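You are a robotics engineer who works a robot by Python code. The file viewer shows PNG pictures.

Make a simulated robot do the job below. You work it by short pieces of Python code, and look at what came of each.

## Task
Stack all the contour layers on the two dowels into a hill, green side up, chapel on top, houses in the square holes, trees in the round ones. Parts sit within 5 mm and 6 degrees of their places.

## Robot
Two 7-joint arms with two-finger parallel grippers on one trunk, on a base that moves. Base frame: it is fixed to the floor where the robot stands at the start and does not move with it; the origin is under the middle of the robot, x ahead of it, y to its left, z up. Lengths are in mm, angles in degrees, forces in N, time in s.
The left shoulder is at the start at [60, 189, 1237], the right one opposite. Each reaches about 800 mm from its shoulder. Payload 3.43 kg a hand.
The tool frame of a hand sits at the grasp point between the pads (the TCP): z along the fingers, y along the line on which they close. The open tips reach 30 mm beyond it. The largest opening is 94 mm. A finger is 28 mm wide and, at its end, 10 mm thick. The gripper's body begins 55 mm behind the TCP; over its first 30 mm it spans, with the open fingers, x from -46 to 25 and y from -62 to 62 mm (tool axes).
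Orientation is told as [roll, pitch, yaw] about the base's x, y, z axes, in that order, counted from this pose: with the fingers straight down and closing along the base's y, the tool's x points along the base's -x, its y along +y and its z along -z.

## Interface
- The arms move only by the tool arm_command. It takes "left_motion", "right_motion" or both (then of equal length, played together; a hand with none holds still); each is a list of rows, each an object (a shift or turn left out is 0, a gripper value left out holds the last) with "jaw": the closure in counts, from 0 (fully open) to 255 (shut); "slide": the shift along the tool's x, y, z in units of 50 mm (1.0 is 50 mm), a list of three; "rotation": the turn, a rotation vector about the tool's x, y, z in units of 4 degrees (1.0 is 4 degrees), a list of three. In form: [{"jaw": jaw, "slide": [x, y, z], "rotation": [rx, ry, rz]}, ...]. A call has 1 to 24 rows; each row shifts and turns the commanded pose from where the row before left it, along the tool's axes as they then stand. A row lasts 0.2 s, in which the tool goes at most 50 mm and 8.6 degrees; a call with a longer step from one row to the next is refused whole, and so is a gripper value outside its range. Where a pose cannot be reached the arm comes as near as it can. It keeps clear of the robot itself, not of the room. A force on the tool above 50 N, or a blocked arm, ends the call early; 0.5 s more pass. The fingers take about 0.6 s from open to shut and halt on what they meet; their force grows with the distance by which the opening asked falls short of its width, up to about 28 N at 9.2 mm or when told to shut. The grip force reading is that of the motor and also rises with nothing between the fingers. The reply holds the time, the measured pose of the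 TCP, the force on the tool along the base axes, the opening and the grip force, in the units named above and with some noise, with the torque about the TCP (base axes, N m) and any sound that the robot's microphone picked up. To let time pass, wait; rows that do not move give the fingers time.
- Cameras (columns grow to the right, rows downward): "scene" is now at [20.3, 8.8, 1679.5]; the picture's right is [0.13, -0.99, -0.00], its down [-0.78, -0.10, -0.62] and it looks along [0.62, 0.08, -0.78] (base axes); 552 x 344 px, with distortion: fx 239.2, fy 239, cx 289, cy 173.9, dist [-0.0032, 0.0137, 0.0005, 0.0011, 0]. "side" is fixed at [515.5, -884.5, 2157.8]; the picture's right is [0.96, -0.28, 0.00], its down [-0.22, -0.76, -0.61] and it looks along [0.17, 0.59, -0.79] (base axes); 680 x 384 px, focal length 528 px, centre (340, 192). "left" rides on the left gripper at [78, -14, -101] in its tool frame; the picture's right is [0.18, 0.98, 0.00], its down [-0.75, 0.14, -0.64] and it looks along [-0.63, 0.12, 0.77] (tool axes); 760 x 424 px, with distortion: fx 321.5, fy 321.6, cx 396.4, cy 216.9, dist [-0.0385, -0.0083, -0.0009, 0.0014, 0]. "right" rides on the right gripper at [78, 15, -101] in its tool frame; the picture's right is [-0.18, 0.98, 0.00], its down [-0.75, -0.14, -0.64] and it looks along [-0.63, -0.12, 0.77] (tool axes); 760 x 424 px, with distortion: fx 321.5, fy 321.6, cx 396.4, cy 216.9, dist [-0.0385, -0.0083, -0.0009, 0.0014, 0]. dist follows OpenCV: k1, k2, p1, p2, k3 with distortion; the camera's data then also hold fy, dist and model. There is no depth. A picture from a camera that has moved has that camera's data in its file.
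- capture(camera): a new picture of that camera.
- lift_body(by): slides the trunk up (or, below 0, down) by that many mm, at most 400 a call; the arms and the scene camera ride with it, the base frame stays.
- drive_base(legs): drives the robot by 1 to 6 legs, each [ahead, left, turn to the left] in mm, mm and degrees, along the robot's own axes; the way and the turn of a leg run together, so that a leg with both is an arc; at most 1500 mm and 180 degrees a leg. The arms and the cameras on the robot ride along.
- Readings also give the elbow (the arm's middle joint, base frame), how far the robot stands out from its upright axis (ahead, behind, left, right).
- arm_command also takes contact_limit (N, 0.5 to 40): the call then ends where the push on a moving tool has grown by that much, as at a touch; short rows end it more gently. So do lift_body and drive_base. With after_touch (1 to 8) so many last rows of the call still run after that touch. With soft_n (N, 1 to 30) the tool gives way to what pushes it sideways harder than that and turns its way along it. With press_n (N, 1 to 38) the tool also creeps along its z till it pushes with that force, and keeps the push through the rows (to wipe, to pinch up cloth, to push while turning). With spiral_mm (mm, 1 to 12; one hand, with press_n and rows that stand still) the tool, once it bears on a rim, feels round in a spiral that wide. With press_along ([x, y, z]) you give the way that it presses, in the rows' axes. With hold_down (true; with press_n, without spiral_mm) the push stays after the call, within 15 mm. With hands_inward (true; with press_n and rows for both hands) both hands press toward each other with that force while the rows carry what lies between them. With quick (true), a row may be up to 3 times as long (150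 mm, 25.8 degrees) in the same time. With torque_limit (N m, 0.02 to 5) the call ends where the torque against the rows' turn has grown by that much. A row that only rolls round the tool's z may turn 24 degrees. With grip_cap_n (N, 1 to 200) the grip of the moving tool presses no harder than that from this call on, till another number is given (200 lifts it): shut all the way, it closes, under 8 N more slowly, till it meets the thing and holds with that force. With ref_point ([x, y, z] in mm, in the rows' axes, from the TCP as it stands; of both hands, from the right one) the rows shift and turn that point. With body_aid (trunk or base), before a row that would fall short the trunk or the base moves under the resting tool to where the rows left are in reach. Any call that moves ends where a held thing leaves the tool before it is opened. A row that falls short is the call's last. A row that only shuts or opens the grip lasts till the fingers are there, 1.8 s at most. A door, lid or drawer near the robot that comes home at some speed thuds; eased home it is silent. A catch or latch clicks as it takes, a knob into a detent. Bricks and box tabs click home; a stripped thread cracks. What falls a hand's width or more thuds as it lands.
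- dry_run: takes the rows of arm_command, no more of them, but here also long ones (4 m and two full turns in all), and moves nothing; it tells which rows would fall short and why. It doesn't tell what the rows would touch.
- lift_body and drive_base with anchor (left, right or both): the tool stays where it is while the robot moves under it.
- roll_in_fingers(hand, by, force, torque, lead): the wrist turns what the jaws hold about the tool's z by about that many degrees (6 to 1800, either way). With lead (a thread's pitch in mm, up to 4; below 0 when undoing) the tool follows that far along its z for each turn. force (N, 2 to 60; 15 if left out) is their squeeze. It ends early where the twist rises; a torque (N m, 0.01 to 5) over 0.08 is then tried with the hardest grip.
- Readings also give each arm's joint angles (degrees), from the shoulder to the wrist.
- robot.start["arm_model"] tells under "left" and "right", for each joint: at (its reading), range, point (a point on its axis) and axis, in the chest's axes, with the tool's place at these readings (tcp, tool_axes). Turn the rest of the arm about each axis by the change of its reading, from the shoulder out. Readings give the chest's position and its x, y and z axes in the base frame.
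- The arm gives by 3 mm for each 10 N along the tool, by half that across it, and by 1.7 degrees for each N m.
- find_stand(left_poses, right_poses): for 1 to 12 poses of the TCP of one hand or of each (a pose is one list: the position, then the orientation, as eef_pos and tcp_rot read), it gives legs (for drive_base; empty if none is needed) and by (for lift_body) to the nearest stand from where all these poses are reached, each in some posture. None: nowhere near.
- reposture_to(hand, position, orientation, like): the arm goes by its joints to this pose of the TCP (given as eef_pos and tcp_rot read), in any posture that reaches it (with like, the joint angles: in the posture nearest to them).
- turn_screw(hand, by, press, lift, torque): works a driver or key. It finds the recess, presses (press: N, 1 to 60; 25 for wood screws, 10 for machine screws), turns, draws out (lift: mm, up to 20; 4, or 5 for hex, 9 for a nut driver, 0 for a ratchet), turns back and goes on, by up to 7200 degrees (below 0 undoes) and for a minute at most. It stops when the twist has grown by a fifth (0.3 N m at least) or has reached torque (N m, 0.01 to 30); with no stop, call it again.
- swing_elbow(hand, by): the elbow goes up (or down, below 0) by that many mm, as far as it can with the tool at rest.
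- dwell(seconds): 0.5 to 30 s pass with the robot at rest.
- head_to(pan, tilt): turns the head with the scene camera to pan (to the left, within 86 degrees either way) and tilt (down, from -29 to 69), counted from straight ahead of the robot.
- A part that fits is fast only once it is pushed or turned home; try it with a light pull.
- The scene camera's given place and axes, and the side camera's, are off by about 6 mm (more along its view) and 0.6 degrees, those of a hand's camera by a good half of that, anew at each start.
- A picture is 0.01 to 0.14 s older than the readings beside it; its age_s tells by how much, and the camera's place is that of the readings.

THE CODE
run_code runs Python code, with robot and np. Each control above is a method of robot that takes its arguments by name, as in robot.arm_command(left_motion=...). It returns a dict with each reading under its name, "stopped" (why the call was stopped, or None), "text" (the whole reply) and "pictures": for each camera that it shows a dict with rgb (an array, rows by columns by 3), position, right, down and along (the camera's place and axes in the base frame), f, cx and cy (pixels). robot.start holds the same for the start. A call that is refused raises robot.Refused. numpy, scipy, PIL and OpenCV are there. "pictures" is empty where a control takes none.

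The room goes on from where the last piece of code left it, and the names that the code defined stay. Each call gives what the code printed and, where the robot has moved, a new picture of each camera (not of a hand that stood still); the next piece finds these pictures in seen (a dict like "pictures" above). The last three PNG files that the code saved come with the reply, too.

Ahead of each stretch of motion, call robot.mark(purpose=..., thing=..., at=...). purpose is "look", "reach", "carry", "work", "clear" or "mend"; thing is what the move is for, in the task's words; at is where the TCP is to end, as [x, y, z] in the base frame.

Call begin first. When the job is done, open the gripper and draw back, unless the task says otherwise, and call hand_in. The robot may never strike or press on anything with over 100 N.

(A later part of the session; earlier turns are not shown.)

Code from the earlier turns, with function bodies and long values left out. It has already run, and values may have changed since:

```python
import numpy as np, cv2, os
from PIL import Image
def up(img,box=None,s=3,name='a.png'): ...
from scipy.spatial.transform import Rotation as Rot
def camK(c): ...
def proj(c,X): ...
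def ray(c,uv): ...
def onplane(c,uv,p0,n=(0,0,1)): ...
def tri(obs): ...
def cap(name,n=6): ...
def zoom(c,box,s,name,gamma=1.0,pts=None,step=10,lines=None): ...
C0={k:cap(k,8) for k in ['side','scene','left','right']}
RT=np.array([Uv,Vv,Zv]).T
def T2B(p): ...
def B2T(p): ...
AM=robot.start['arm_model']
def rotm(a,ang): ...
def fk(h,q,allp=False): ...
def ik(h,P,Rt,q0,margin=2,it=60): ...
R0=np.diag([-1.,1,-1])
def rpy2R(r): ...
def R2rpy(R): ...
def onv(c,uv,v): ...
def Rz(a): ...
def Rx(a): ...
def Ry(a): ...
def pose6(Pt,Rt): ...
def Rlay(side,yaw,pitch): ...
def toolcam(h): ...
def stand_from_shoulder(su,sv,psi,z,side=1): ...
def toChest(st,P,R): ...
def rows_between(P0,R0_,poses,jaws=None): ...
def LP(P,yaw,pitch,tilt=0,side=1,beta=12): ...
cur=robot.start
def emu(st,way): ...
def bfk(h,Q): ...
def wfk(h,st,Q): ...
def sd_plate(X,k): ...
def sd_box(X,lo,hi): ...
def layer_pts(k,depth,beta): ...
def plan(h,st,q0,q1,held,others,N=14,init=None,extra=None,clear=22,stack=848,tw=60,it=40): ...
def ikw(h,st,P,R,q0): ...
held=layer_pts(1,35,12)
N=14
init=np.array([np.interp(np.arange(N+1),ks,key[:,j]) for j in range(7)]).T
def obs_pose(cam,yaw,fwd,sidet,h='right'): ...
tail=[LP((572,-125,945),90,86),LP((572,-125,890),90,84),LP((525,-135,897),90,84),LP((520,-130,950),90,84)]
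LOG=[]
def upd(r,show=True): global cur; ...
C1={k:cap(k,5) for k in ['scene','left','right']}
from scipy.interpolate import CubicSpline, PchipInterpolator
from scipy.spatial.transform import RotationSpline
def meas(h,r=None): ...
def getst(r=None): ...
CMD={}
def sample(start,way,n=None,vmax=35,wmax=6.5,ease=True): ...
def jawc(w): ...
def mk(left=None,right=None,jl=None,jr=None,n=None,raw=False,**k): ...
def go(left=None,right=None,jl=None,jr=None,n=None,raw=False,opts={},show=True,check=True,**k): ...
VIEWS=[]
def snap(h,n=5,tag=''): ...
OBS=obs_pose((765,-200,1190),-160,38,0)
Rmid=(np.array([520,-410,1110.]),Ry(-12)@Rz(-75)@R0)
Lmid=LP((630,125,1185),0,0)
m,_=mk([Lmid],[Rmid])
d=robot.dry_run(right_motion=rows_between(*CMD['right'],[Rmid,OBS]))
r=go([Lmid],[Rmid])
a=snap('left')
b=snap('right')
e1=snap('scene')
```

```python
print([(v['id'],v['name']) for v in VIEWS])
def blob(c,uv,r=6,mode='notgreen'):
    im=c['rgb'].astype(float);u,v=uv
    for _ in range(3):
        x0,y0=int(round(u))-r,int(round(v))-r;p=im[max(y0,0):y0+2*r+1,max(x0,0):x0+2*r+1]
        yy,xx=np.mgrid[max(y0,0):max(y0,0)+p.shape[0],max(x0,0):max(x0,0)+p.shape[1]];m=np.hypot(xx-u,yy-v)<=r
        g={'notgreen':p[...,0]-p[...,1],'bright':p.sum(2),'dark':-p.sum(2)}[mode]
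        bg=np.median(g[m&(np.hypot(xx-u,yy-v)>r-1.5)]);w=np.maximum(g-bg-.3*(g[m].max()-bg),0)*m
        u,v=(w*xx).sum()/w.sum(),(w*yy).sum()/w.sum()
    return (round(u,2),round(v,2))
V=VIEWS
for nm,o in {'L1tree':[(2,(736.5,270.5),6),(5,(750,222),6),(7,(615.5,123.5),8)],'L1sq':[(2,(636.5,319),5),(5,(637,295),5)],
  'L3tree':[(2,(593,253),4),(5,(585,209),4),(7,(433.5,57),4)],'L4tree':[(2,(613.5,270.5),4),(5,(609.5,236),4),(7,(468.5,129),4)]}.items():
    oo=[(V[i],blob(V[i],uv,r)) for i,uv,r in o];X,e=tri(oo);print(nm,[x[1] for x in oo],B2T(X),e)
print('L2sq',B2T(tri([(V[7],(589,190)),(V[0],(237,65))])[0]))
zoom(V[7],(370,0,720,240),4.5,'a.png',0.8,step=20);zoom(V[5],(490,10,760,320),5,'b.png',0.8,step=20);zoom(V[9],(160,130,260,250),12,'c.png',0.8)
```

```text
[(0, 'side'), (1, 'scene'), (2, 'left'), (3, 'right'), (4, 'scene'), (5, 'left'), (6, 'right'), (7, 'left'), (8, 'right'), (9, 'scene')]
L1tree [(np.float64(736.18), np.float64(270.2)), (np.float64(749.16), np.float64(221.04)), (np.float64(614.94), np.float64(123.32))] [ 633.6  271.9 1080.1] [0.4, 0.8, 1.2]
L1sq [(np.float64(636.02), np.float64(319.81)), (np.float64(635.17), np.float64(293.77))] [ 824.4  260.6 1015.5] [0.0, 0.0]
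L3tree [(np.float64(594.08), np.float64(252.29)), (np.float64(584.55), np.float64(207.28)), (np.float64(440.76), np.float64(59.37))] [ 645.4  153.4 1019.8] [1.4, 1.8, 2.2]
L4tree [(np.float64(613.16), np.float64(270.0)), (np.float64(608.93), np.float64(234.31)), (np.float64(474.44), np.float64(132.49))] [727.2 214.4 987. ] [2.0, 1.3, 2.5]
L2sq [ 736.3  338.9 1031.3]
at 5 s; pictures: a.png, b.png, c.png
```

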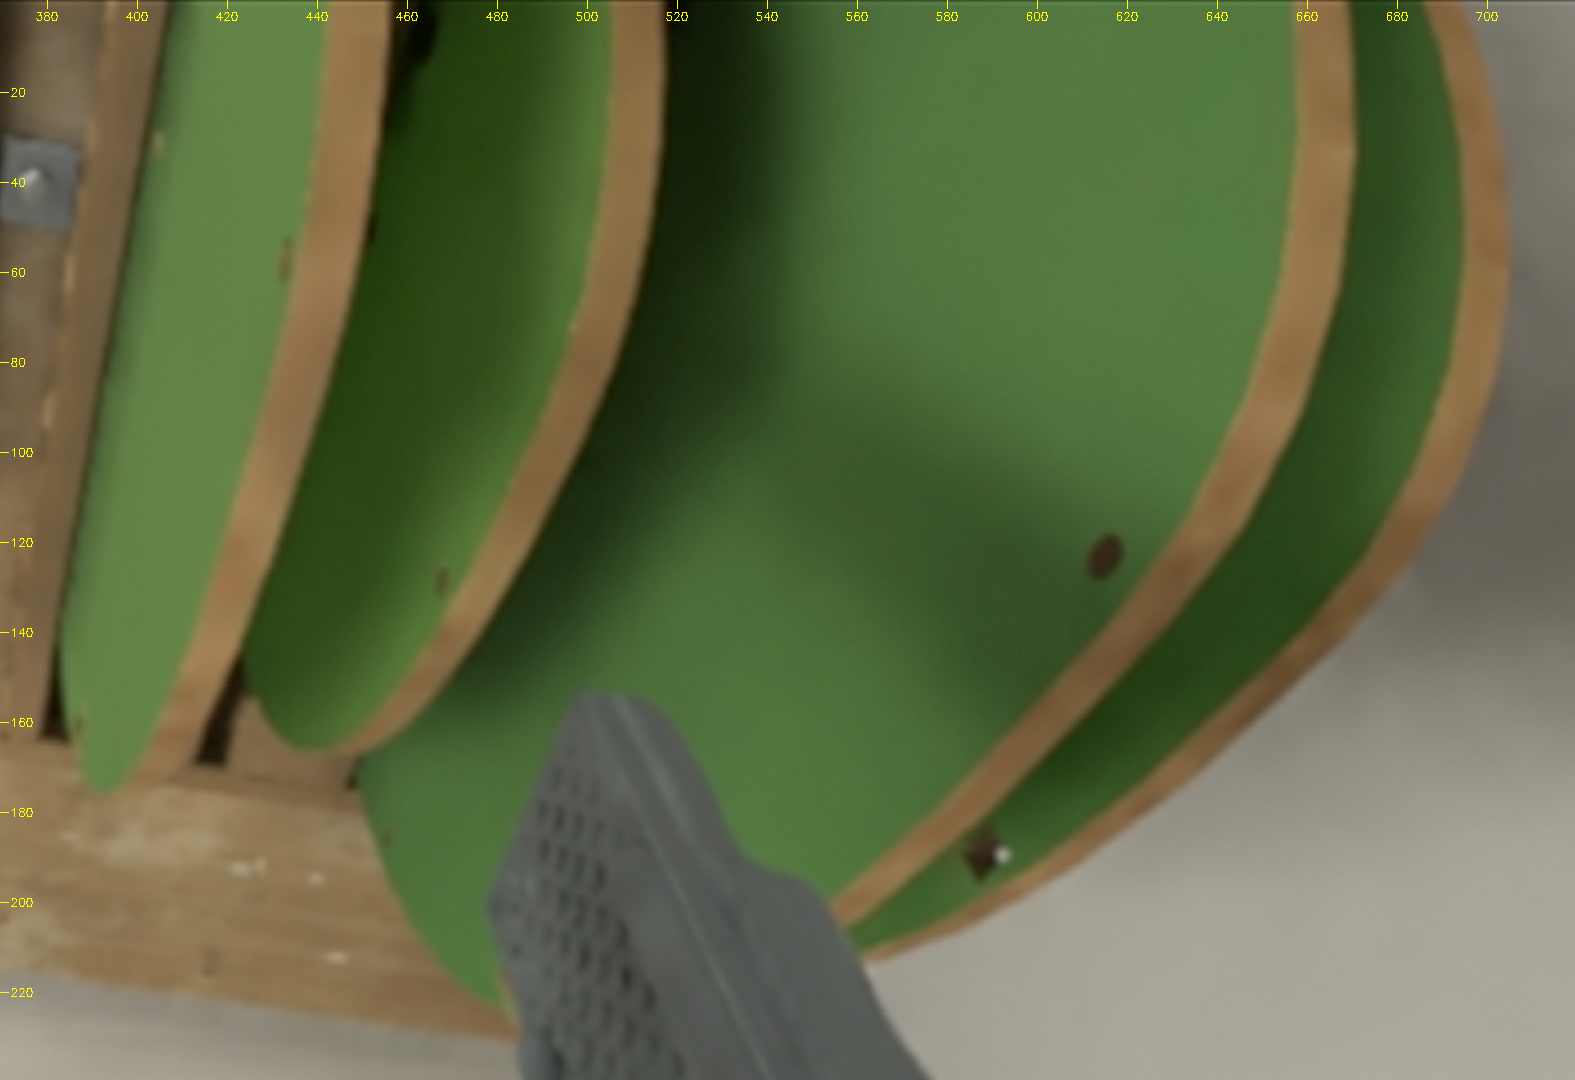

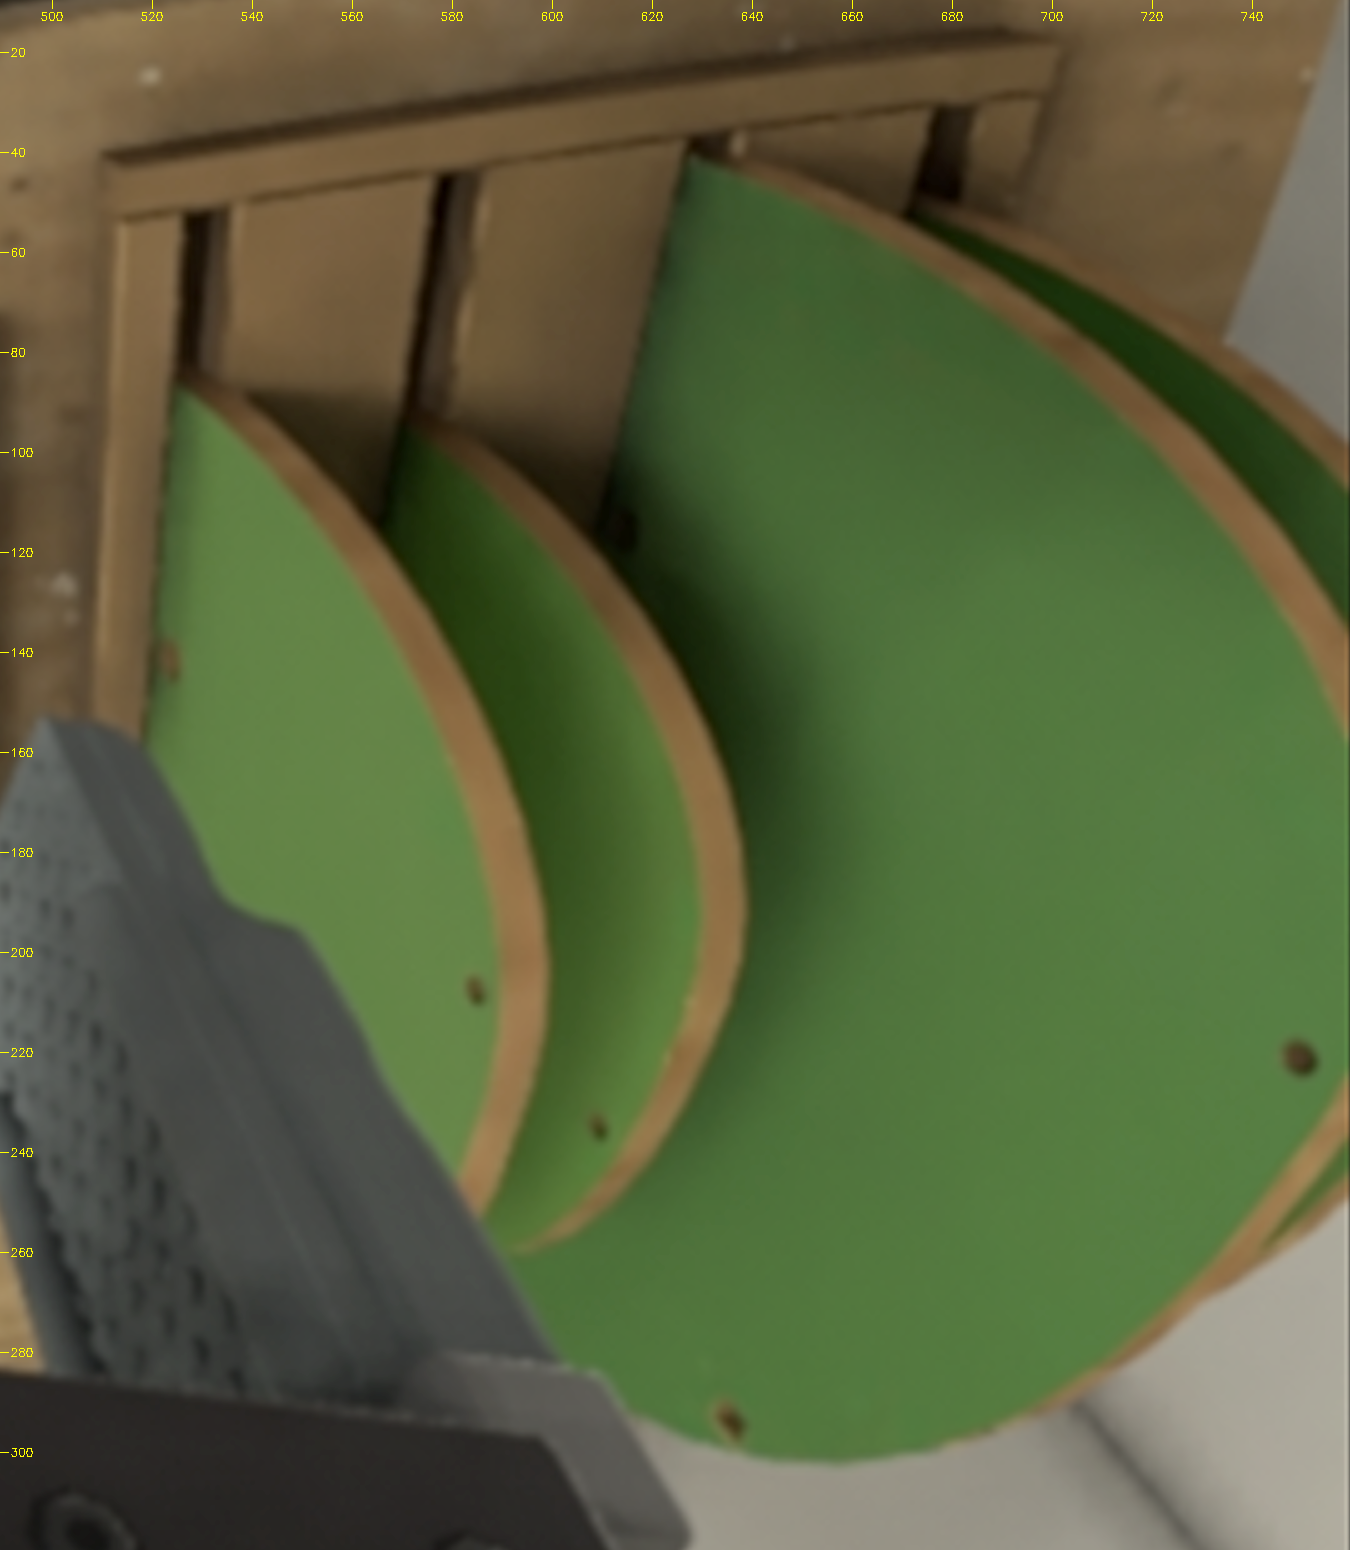

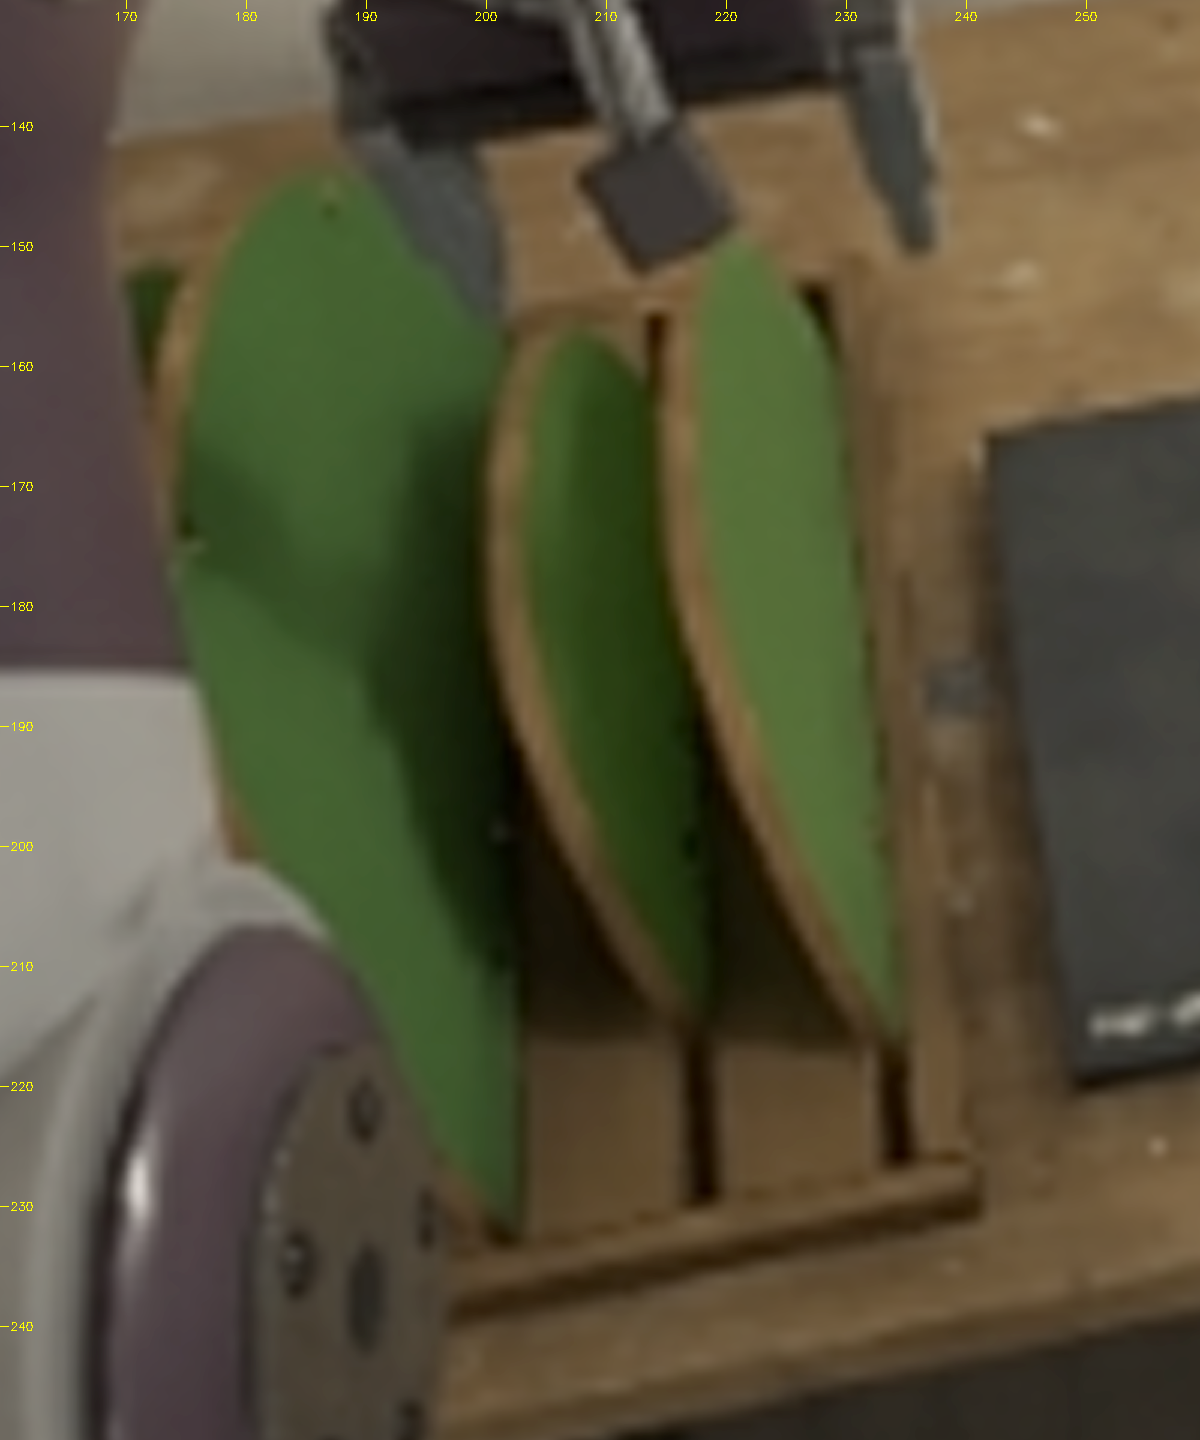

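```python
def ortho(c,O,ex,ey,xr,yr,s=2,gamma=.8,grid=20):
    xs=np.arange(xr[0],xr[1],1/s);ys=np.arange(yr[1],yr[0],-1/s);X,Y=np.meshgrid(xs,ys)
    Pw=T2B(np.array(O,float)+X[...,None]*np.array(ex,float)+Y[...,None]*np.array(ey,float)).reshape(-1,3)
    uv=proj(c,Pw);K,d,R,p=camK(c);Yc=(Pw-p)@R.T;uv[(Yc[:,2]<=0)|(np.hypot(Yc[:,0],Yc[:,1])>1.75*Yc[:,2])]=-10
    uv=uv.reshape(*X.shape,2).astype(np.float32)
    o=cv2.remap(c['rgb'],uv[...,0],uv[...,1],cv2.INTER_CUBIC);o=np.ascontiguousarray((255*(o/255.)**gamma).astype(np.uint8))
    if grid:
        gx=range(int(np.ceil(xr[0]/grid))*grid,int(xr[1]),grid);gy=range(int(np.ceil(yr[0]/grid))*grid,int(yr[1]),grid)
        for x in gx:
            u=int(round((x-xr[0])*s));cv2.putText(o,str(x),(u-12,12),0,.35,(255,255,0),1)
            for y in gy: cv2.circle(o,(u,int(round((yr[1]-y)*s))),1,(255,255,0),-1)
        for y in gy: cv2.putText(o,str(y),(2,int((yr[1]-y)*s)+4),0,.35,(255,255,0),1)
    return o
def save(o,n): Image.fromarray(o).save(n)
def rackplane(v0,lean): t=np.tan(np.radians(lean));return (0,v0-857*t,0),(1,0,0),(0,t,1)
def sheet(v0,lean,ids,xr=(510,940),yr=(830,1130),s=1.8):
    ims=[ortho(V[i],*rackplane(v0,lean),xr,yr,s) for i in ids]
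    return np.vstack([np.hstack(ims[i:i+2]) for i in range(0,len(ims),2)])
save(sheet(254,4.6,[0,2,5,7]),'a.png');save(sheet(315,5,[0,2,5,7]),'b.png');save(sheet(132,5.2,[0,2,5,9]),'c.png')
```

```text
at 5 s; pictures: a.png, b.png, c.png
```

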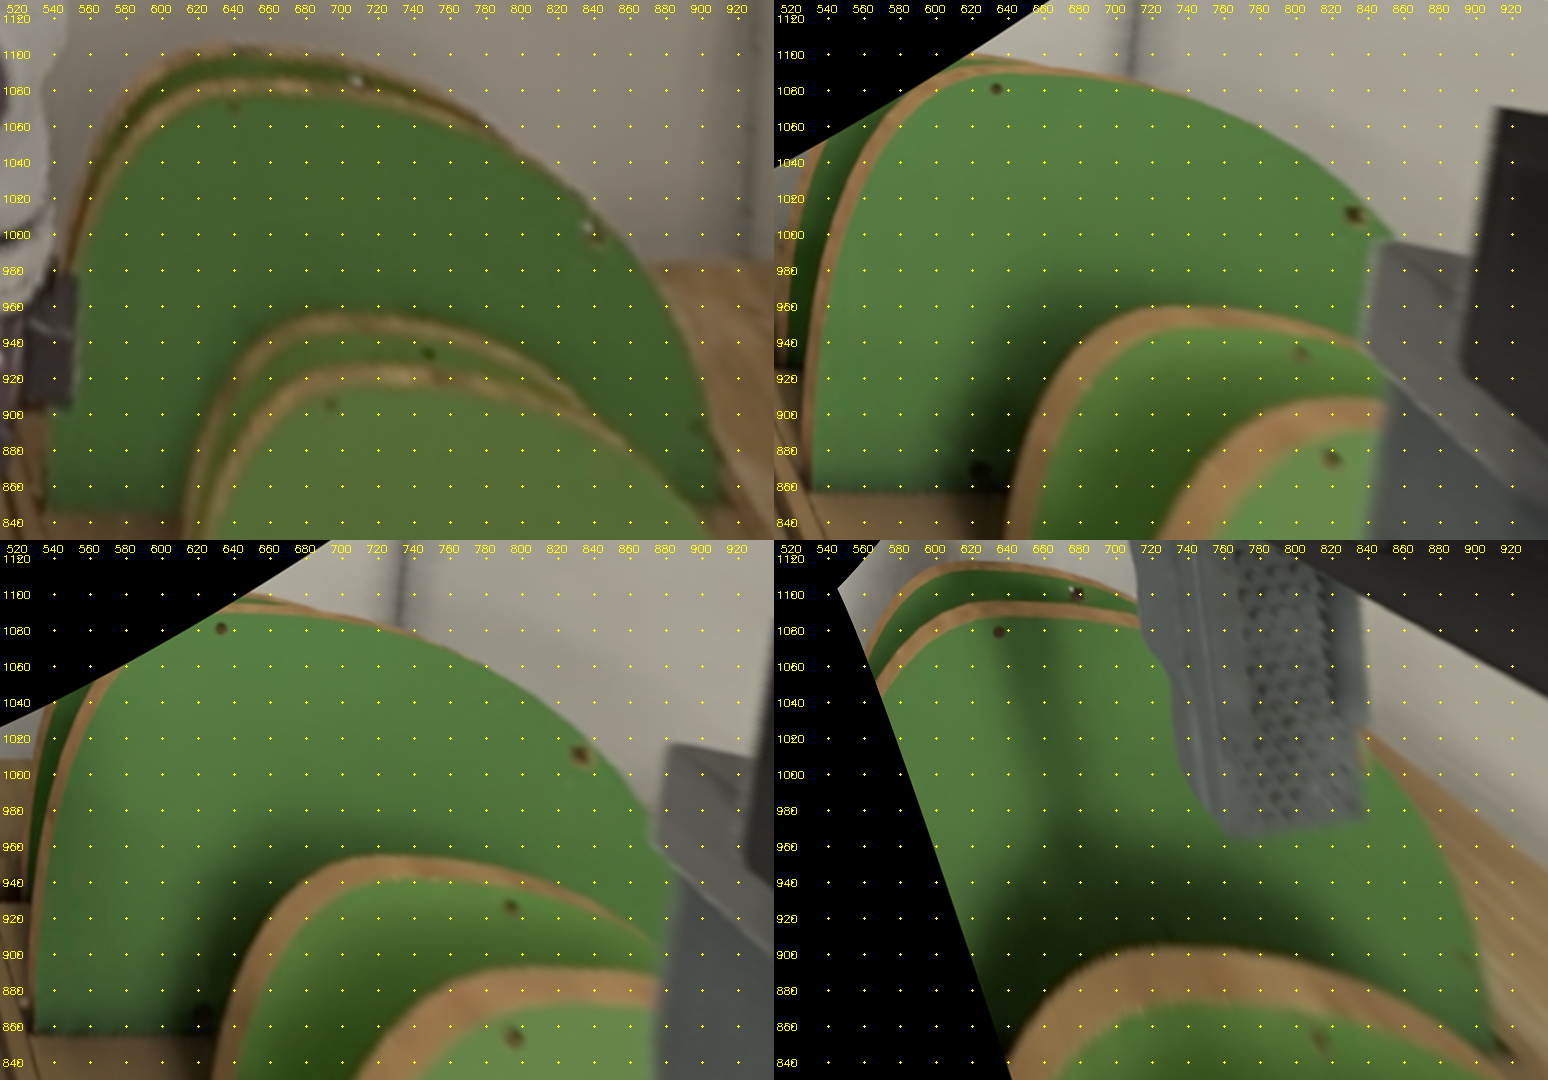

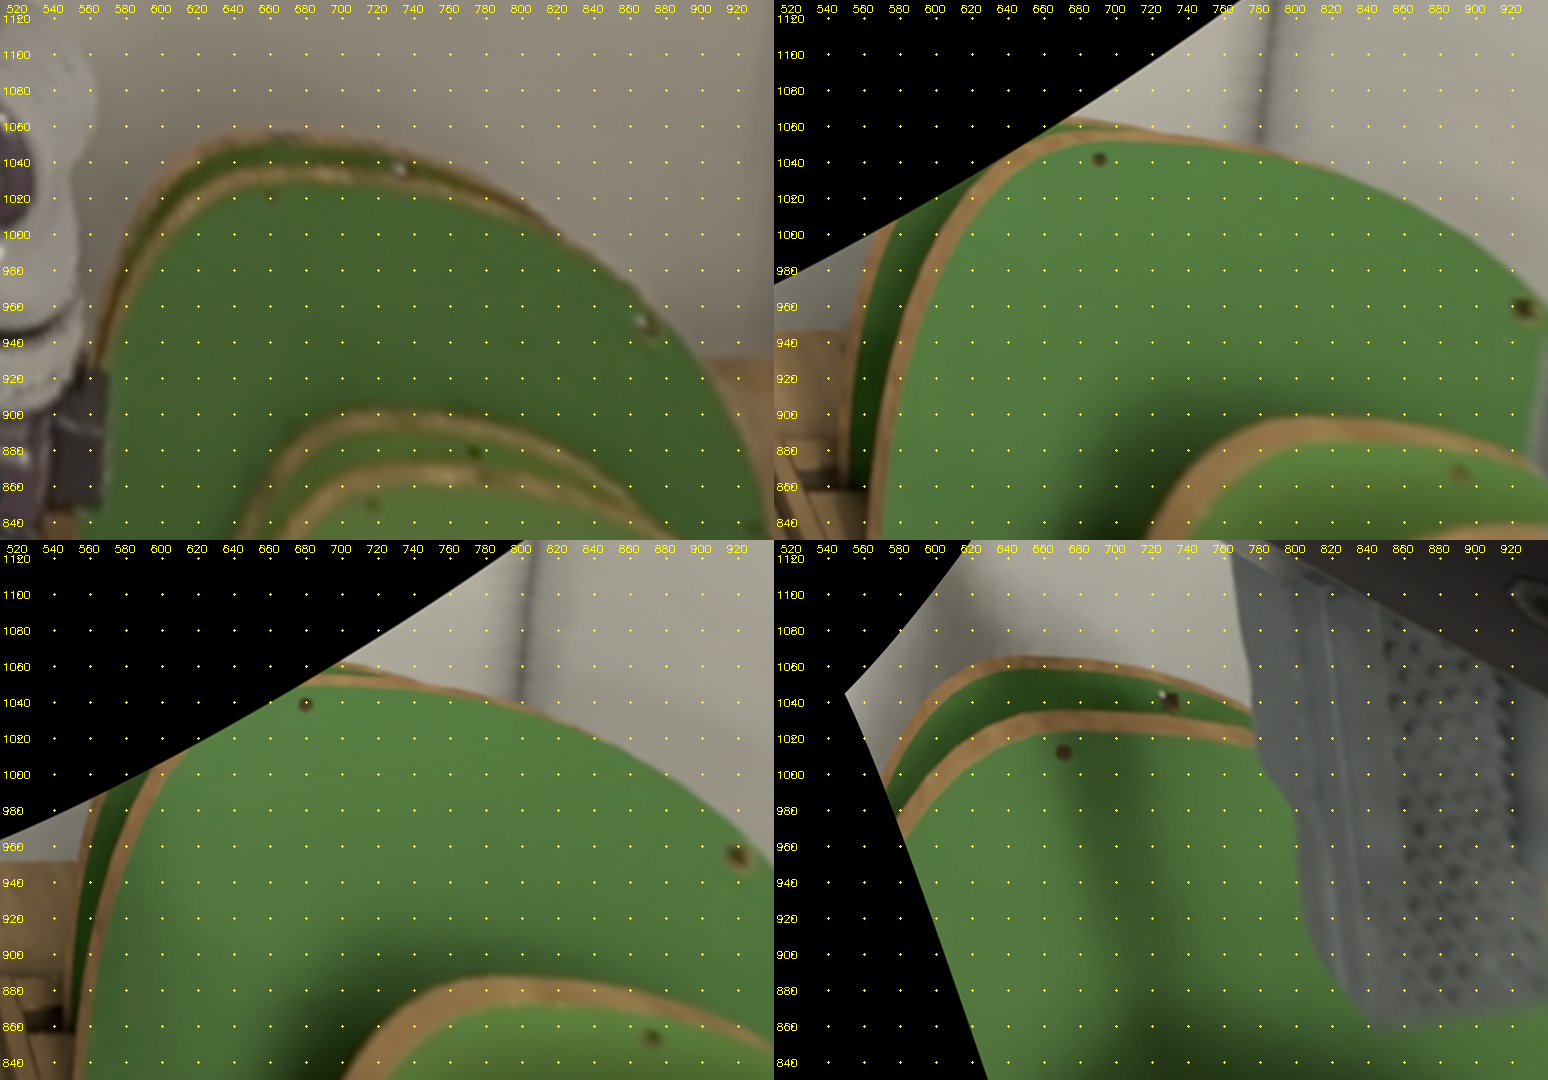

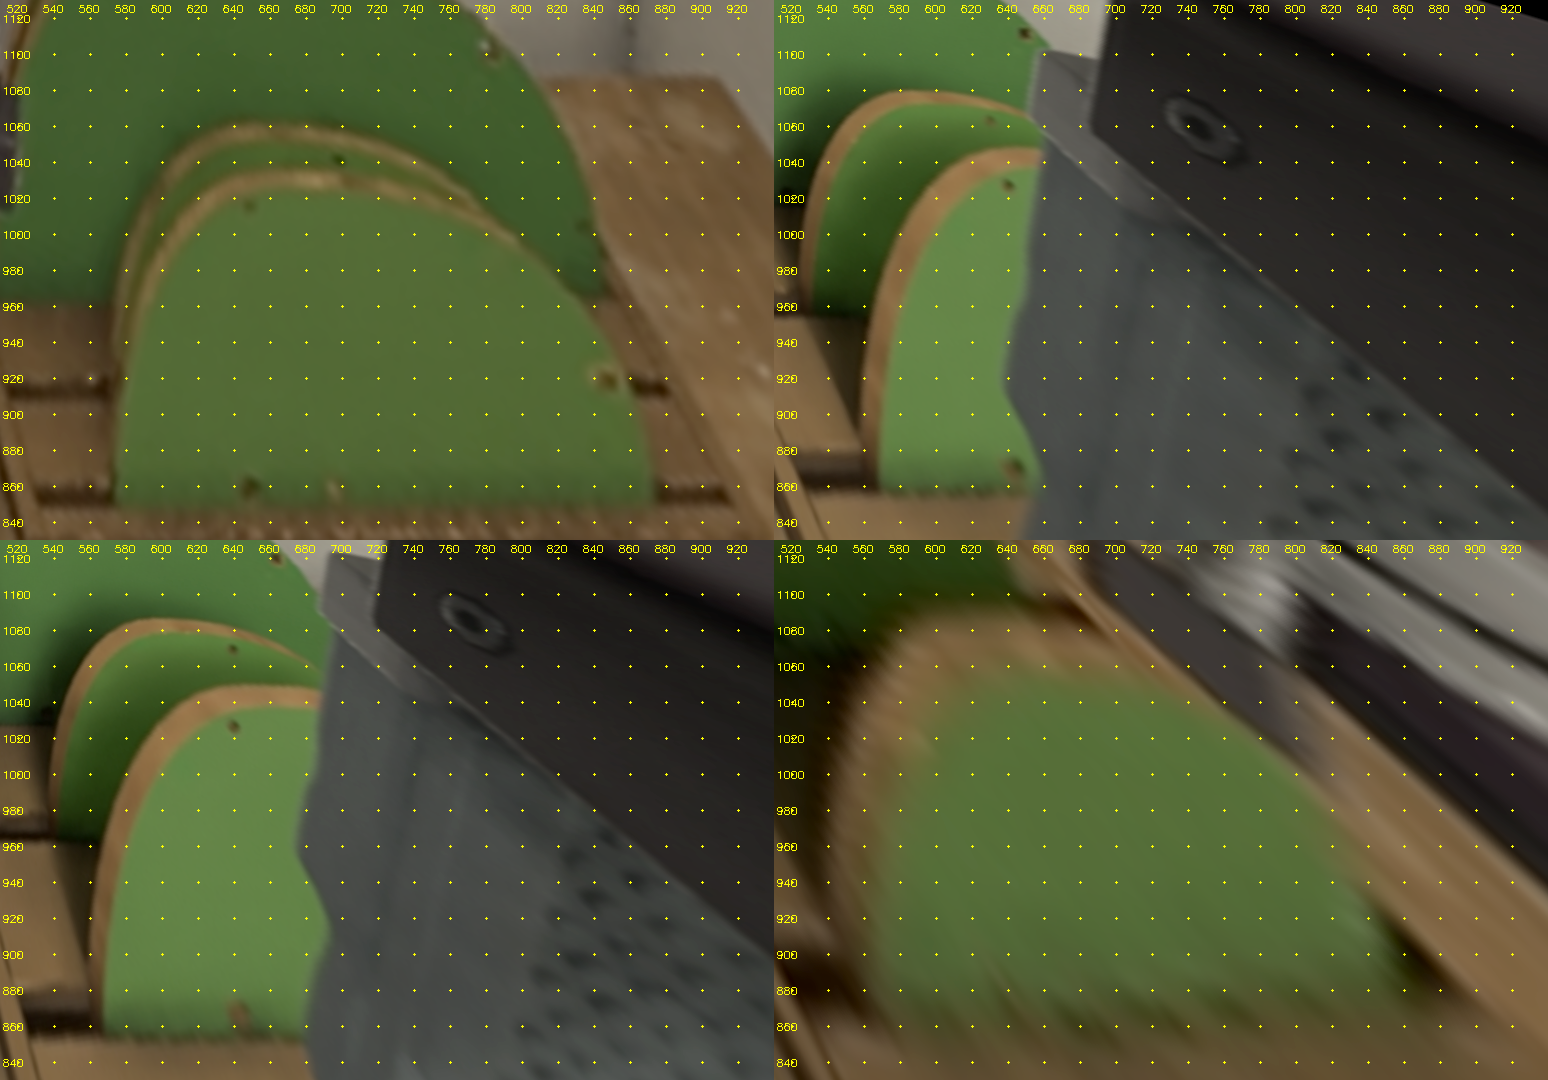

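```python
G1=LP((706,276,1079),0,4.6)
def back(G,d): return (G[0]-G[1][:,2]*d,G[1])
pre=back(G1,62);print(pre[0])
robot.mark(purpose='reach',thing='largest contour layer',at=list(T2B(pre[0])))
r=go([LP((672,235,1172),0,3),pre],[(np.array([670,-300,1095.]),Ry(-26)@Rz(-120)@R0),OBS],jl=jawc(44))
a=snap('left');b=snap('right',8);print(a['id'],b['id'])
zoom(a,(0,0,760,424),2,'a.png',0.8,step=20);zoom(b,(0,0,760,424),2,'b.png',0.8,step=20)
```

```text
[ 693.1  280.9 1139.4]
t 9.4 stopped: None
  left [ 691.6  282.5 1140.3] [ -4.6 -12.1   0.8] F [ 0.  -0.5  0.2] T [-0.01, -0.04, -0.01] w 43.7 0.0 q [34.5, 36.8, 2.8, 84.4, 10.3, 45.7, -20.7]
  right [ 764.3 -211.6 1063. ] [  15.2   35.4 -155.1] F [0.2 1.  0.1] T [0.0, 0.01, 0.01] w 94.2 0.0 q [-16.3, 73.2, -4.5, 46.4, 5.0, 26.8, 152.5]
  > left joints allow a turn about the tool's z of: [150.0, -190.0]
  > right joints allow a turn about the tool's z of: [20.0, -320.0]
  chest [62.8, 49.0, 1236.9]
   left rows 16 meas-cmd [-1.5  1.7  0.9] [0.1, -0.14, -0.16]
   right rows 16 meas-cmd [-1.   1.   0.9] [-0.15, -0.13, -0.03]
10 11
at 9 s; pictures: scene, right, left, side, a.png, b.png
```

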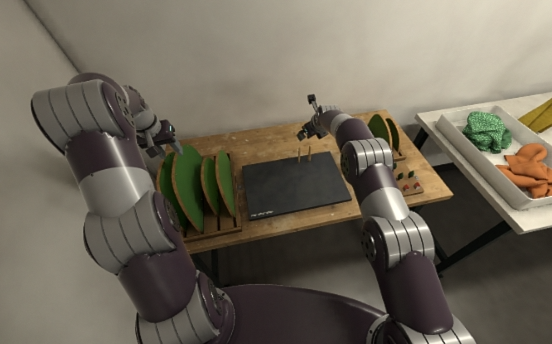

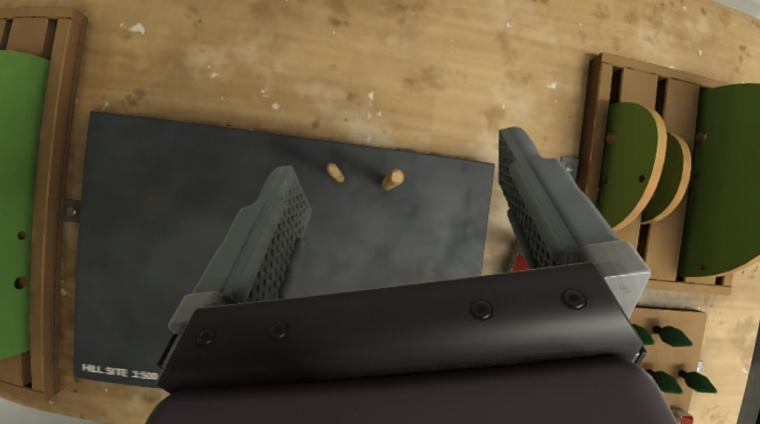

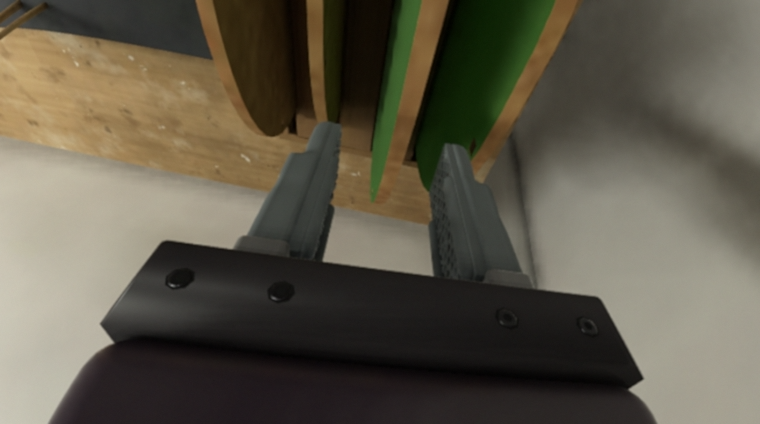

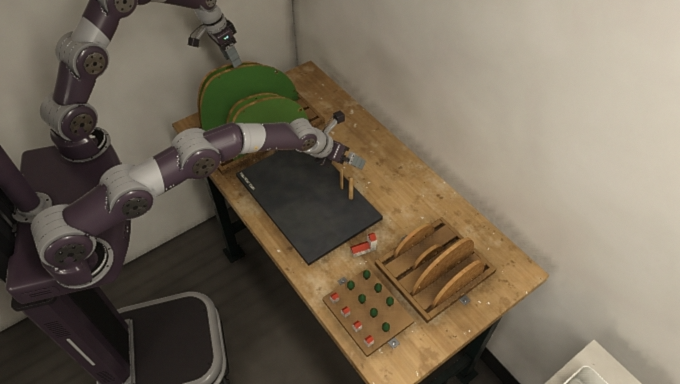

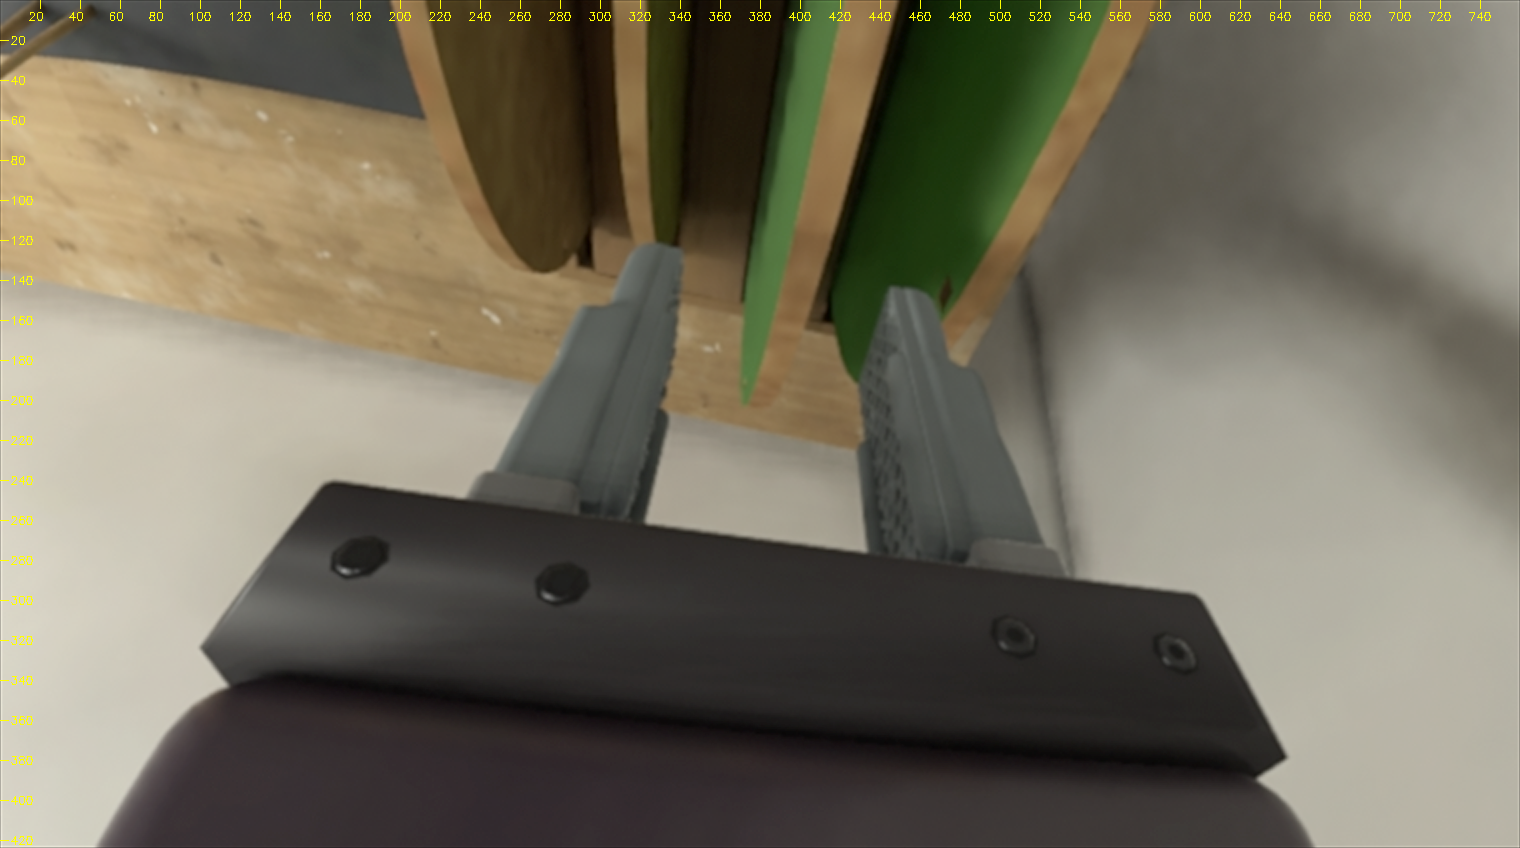

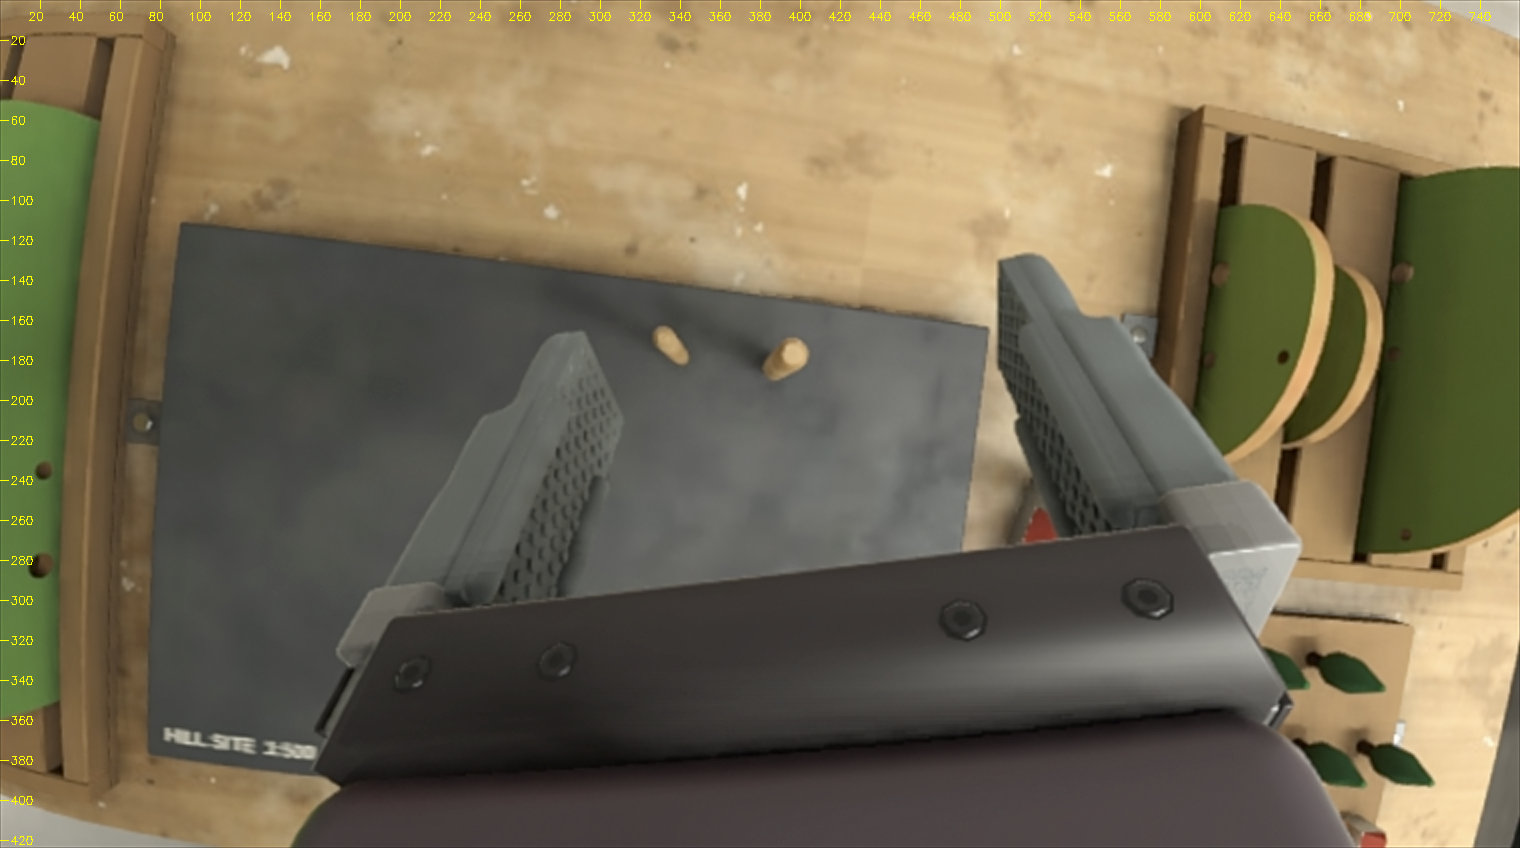

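```python
def top(c,z,ur=(470,1110),vr=(-780,200),s=1.0,**k):
    # picture: right = -v, up = +u
    return ortho(c,(0,0,z),(0,-1,0),(1,0,0),(-vr[1],-vr[0]),ur,s,**k)
ims=[top(V[i],835,s=1.55,grid=50) for i in(11,7,8,0,10,5)]
save(np.vstack(ims[:2]),'a.png');save(np.vstack(ims[2:4]),'b.png');zoom(V[11],(315,150,415,200),14,'c.png',1)
```

```text
at 9 s; pictures: a.png, b.png, c.png
```

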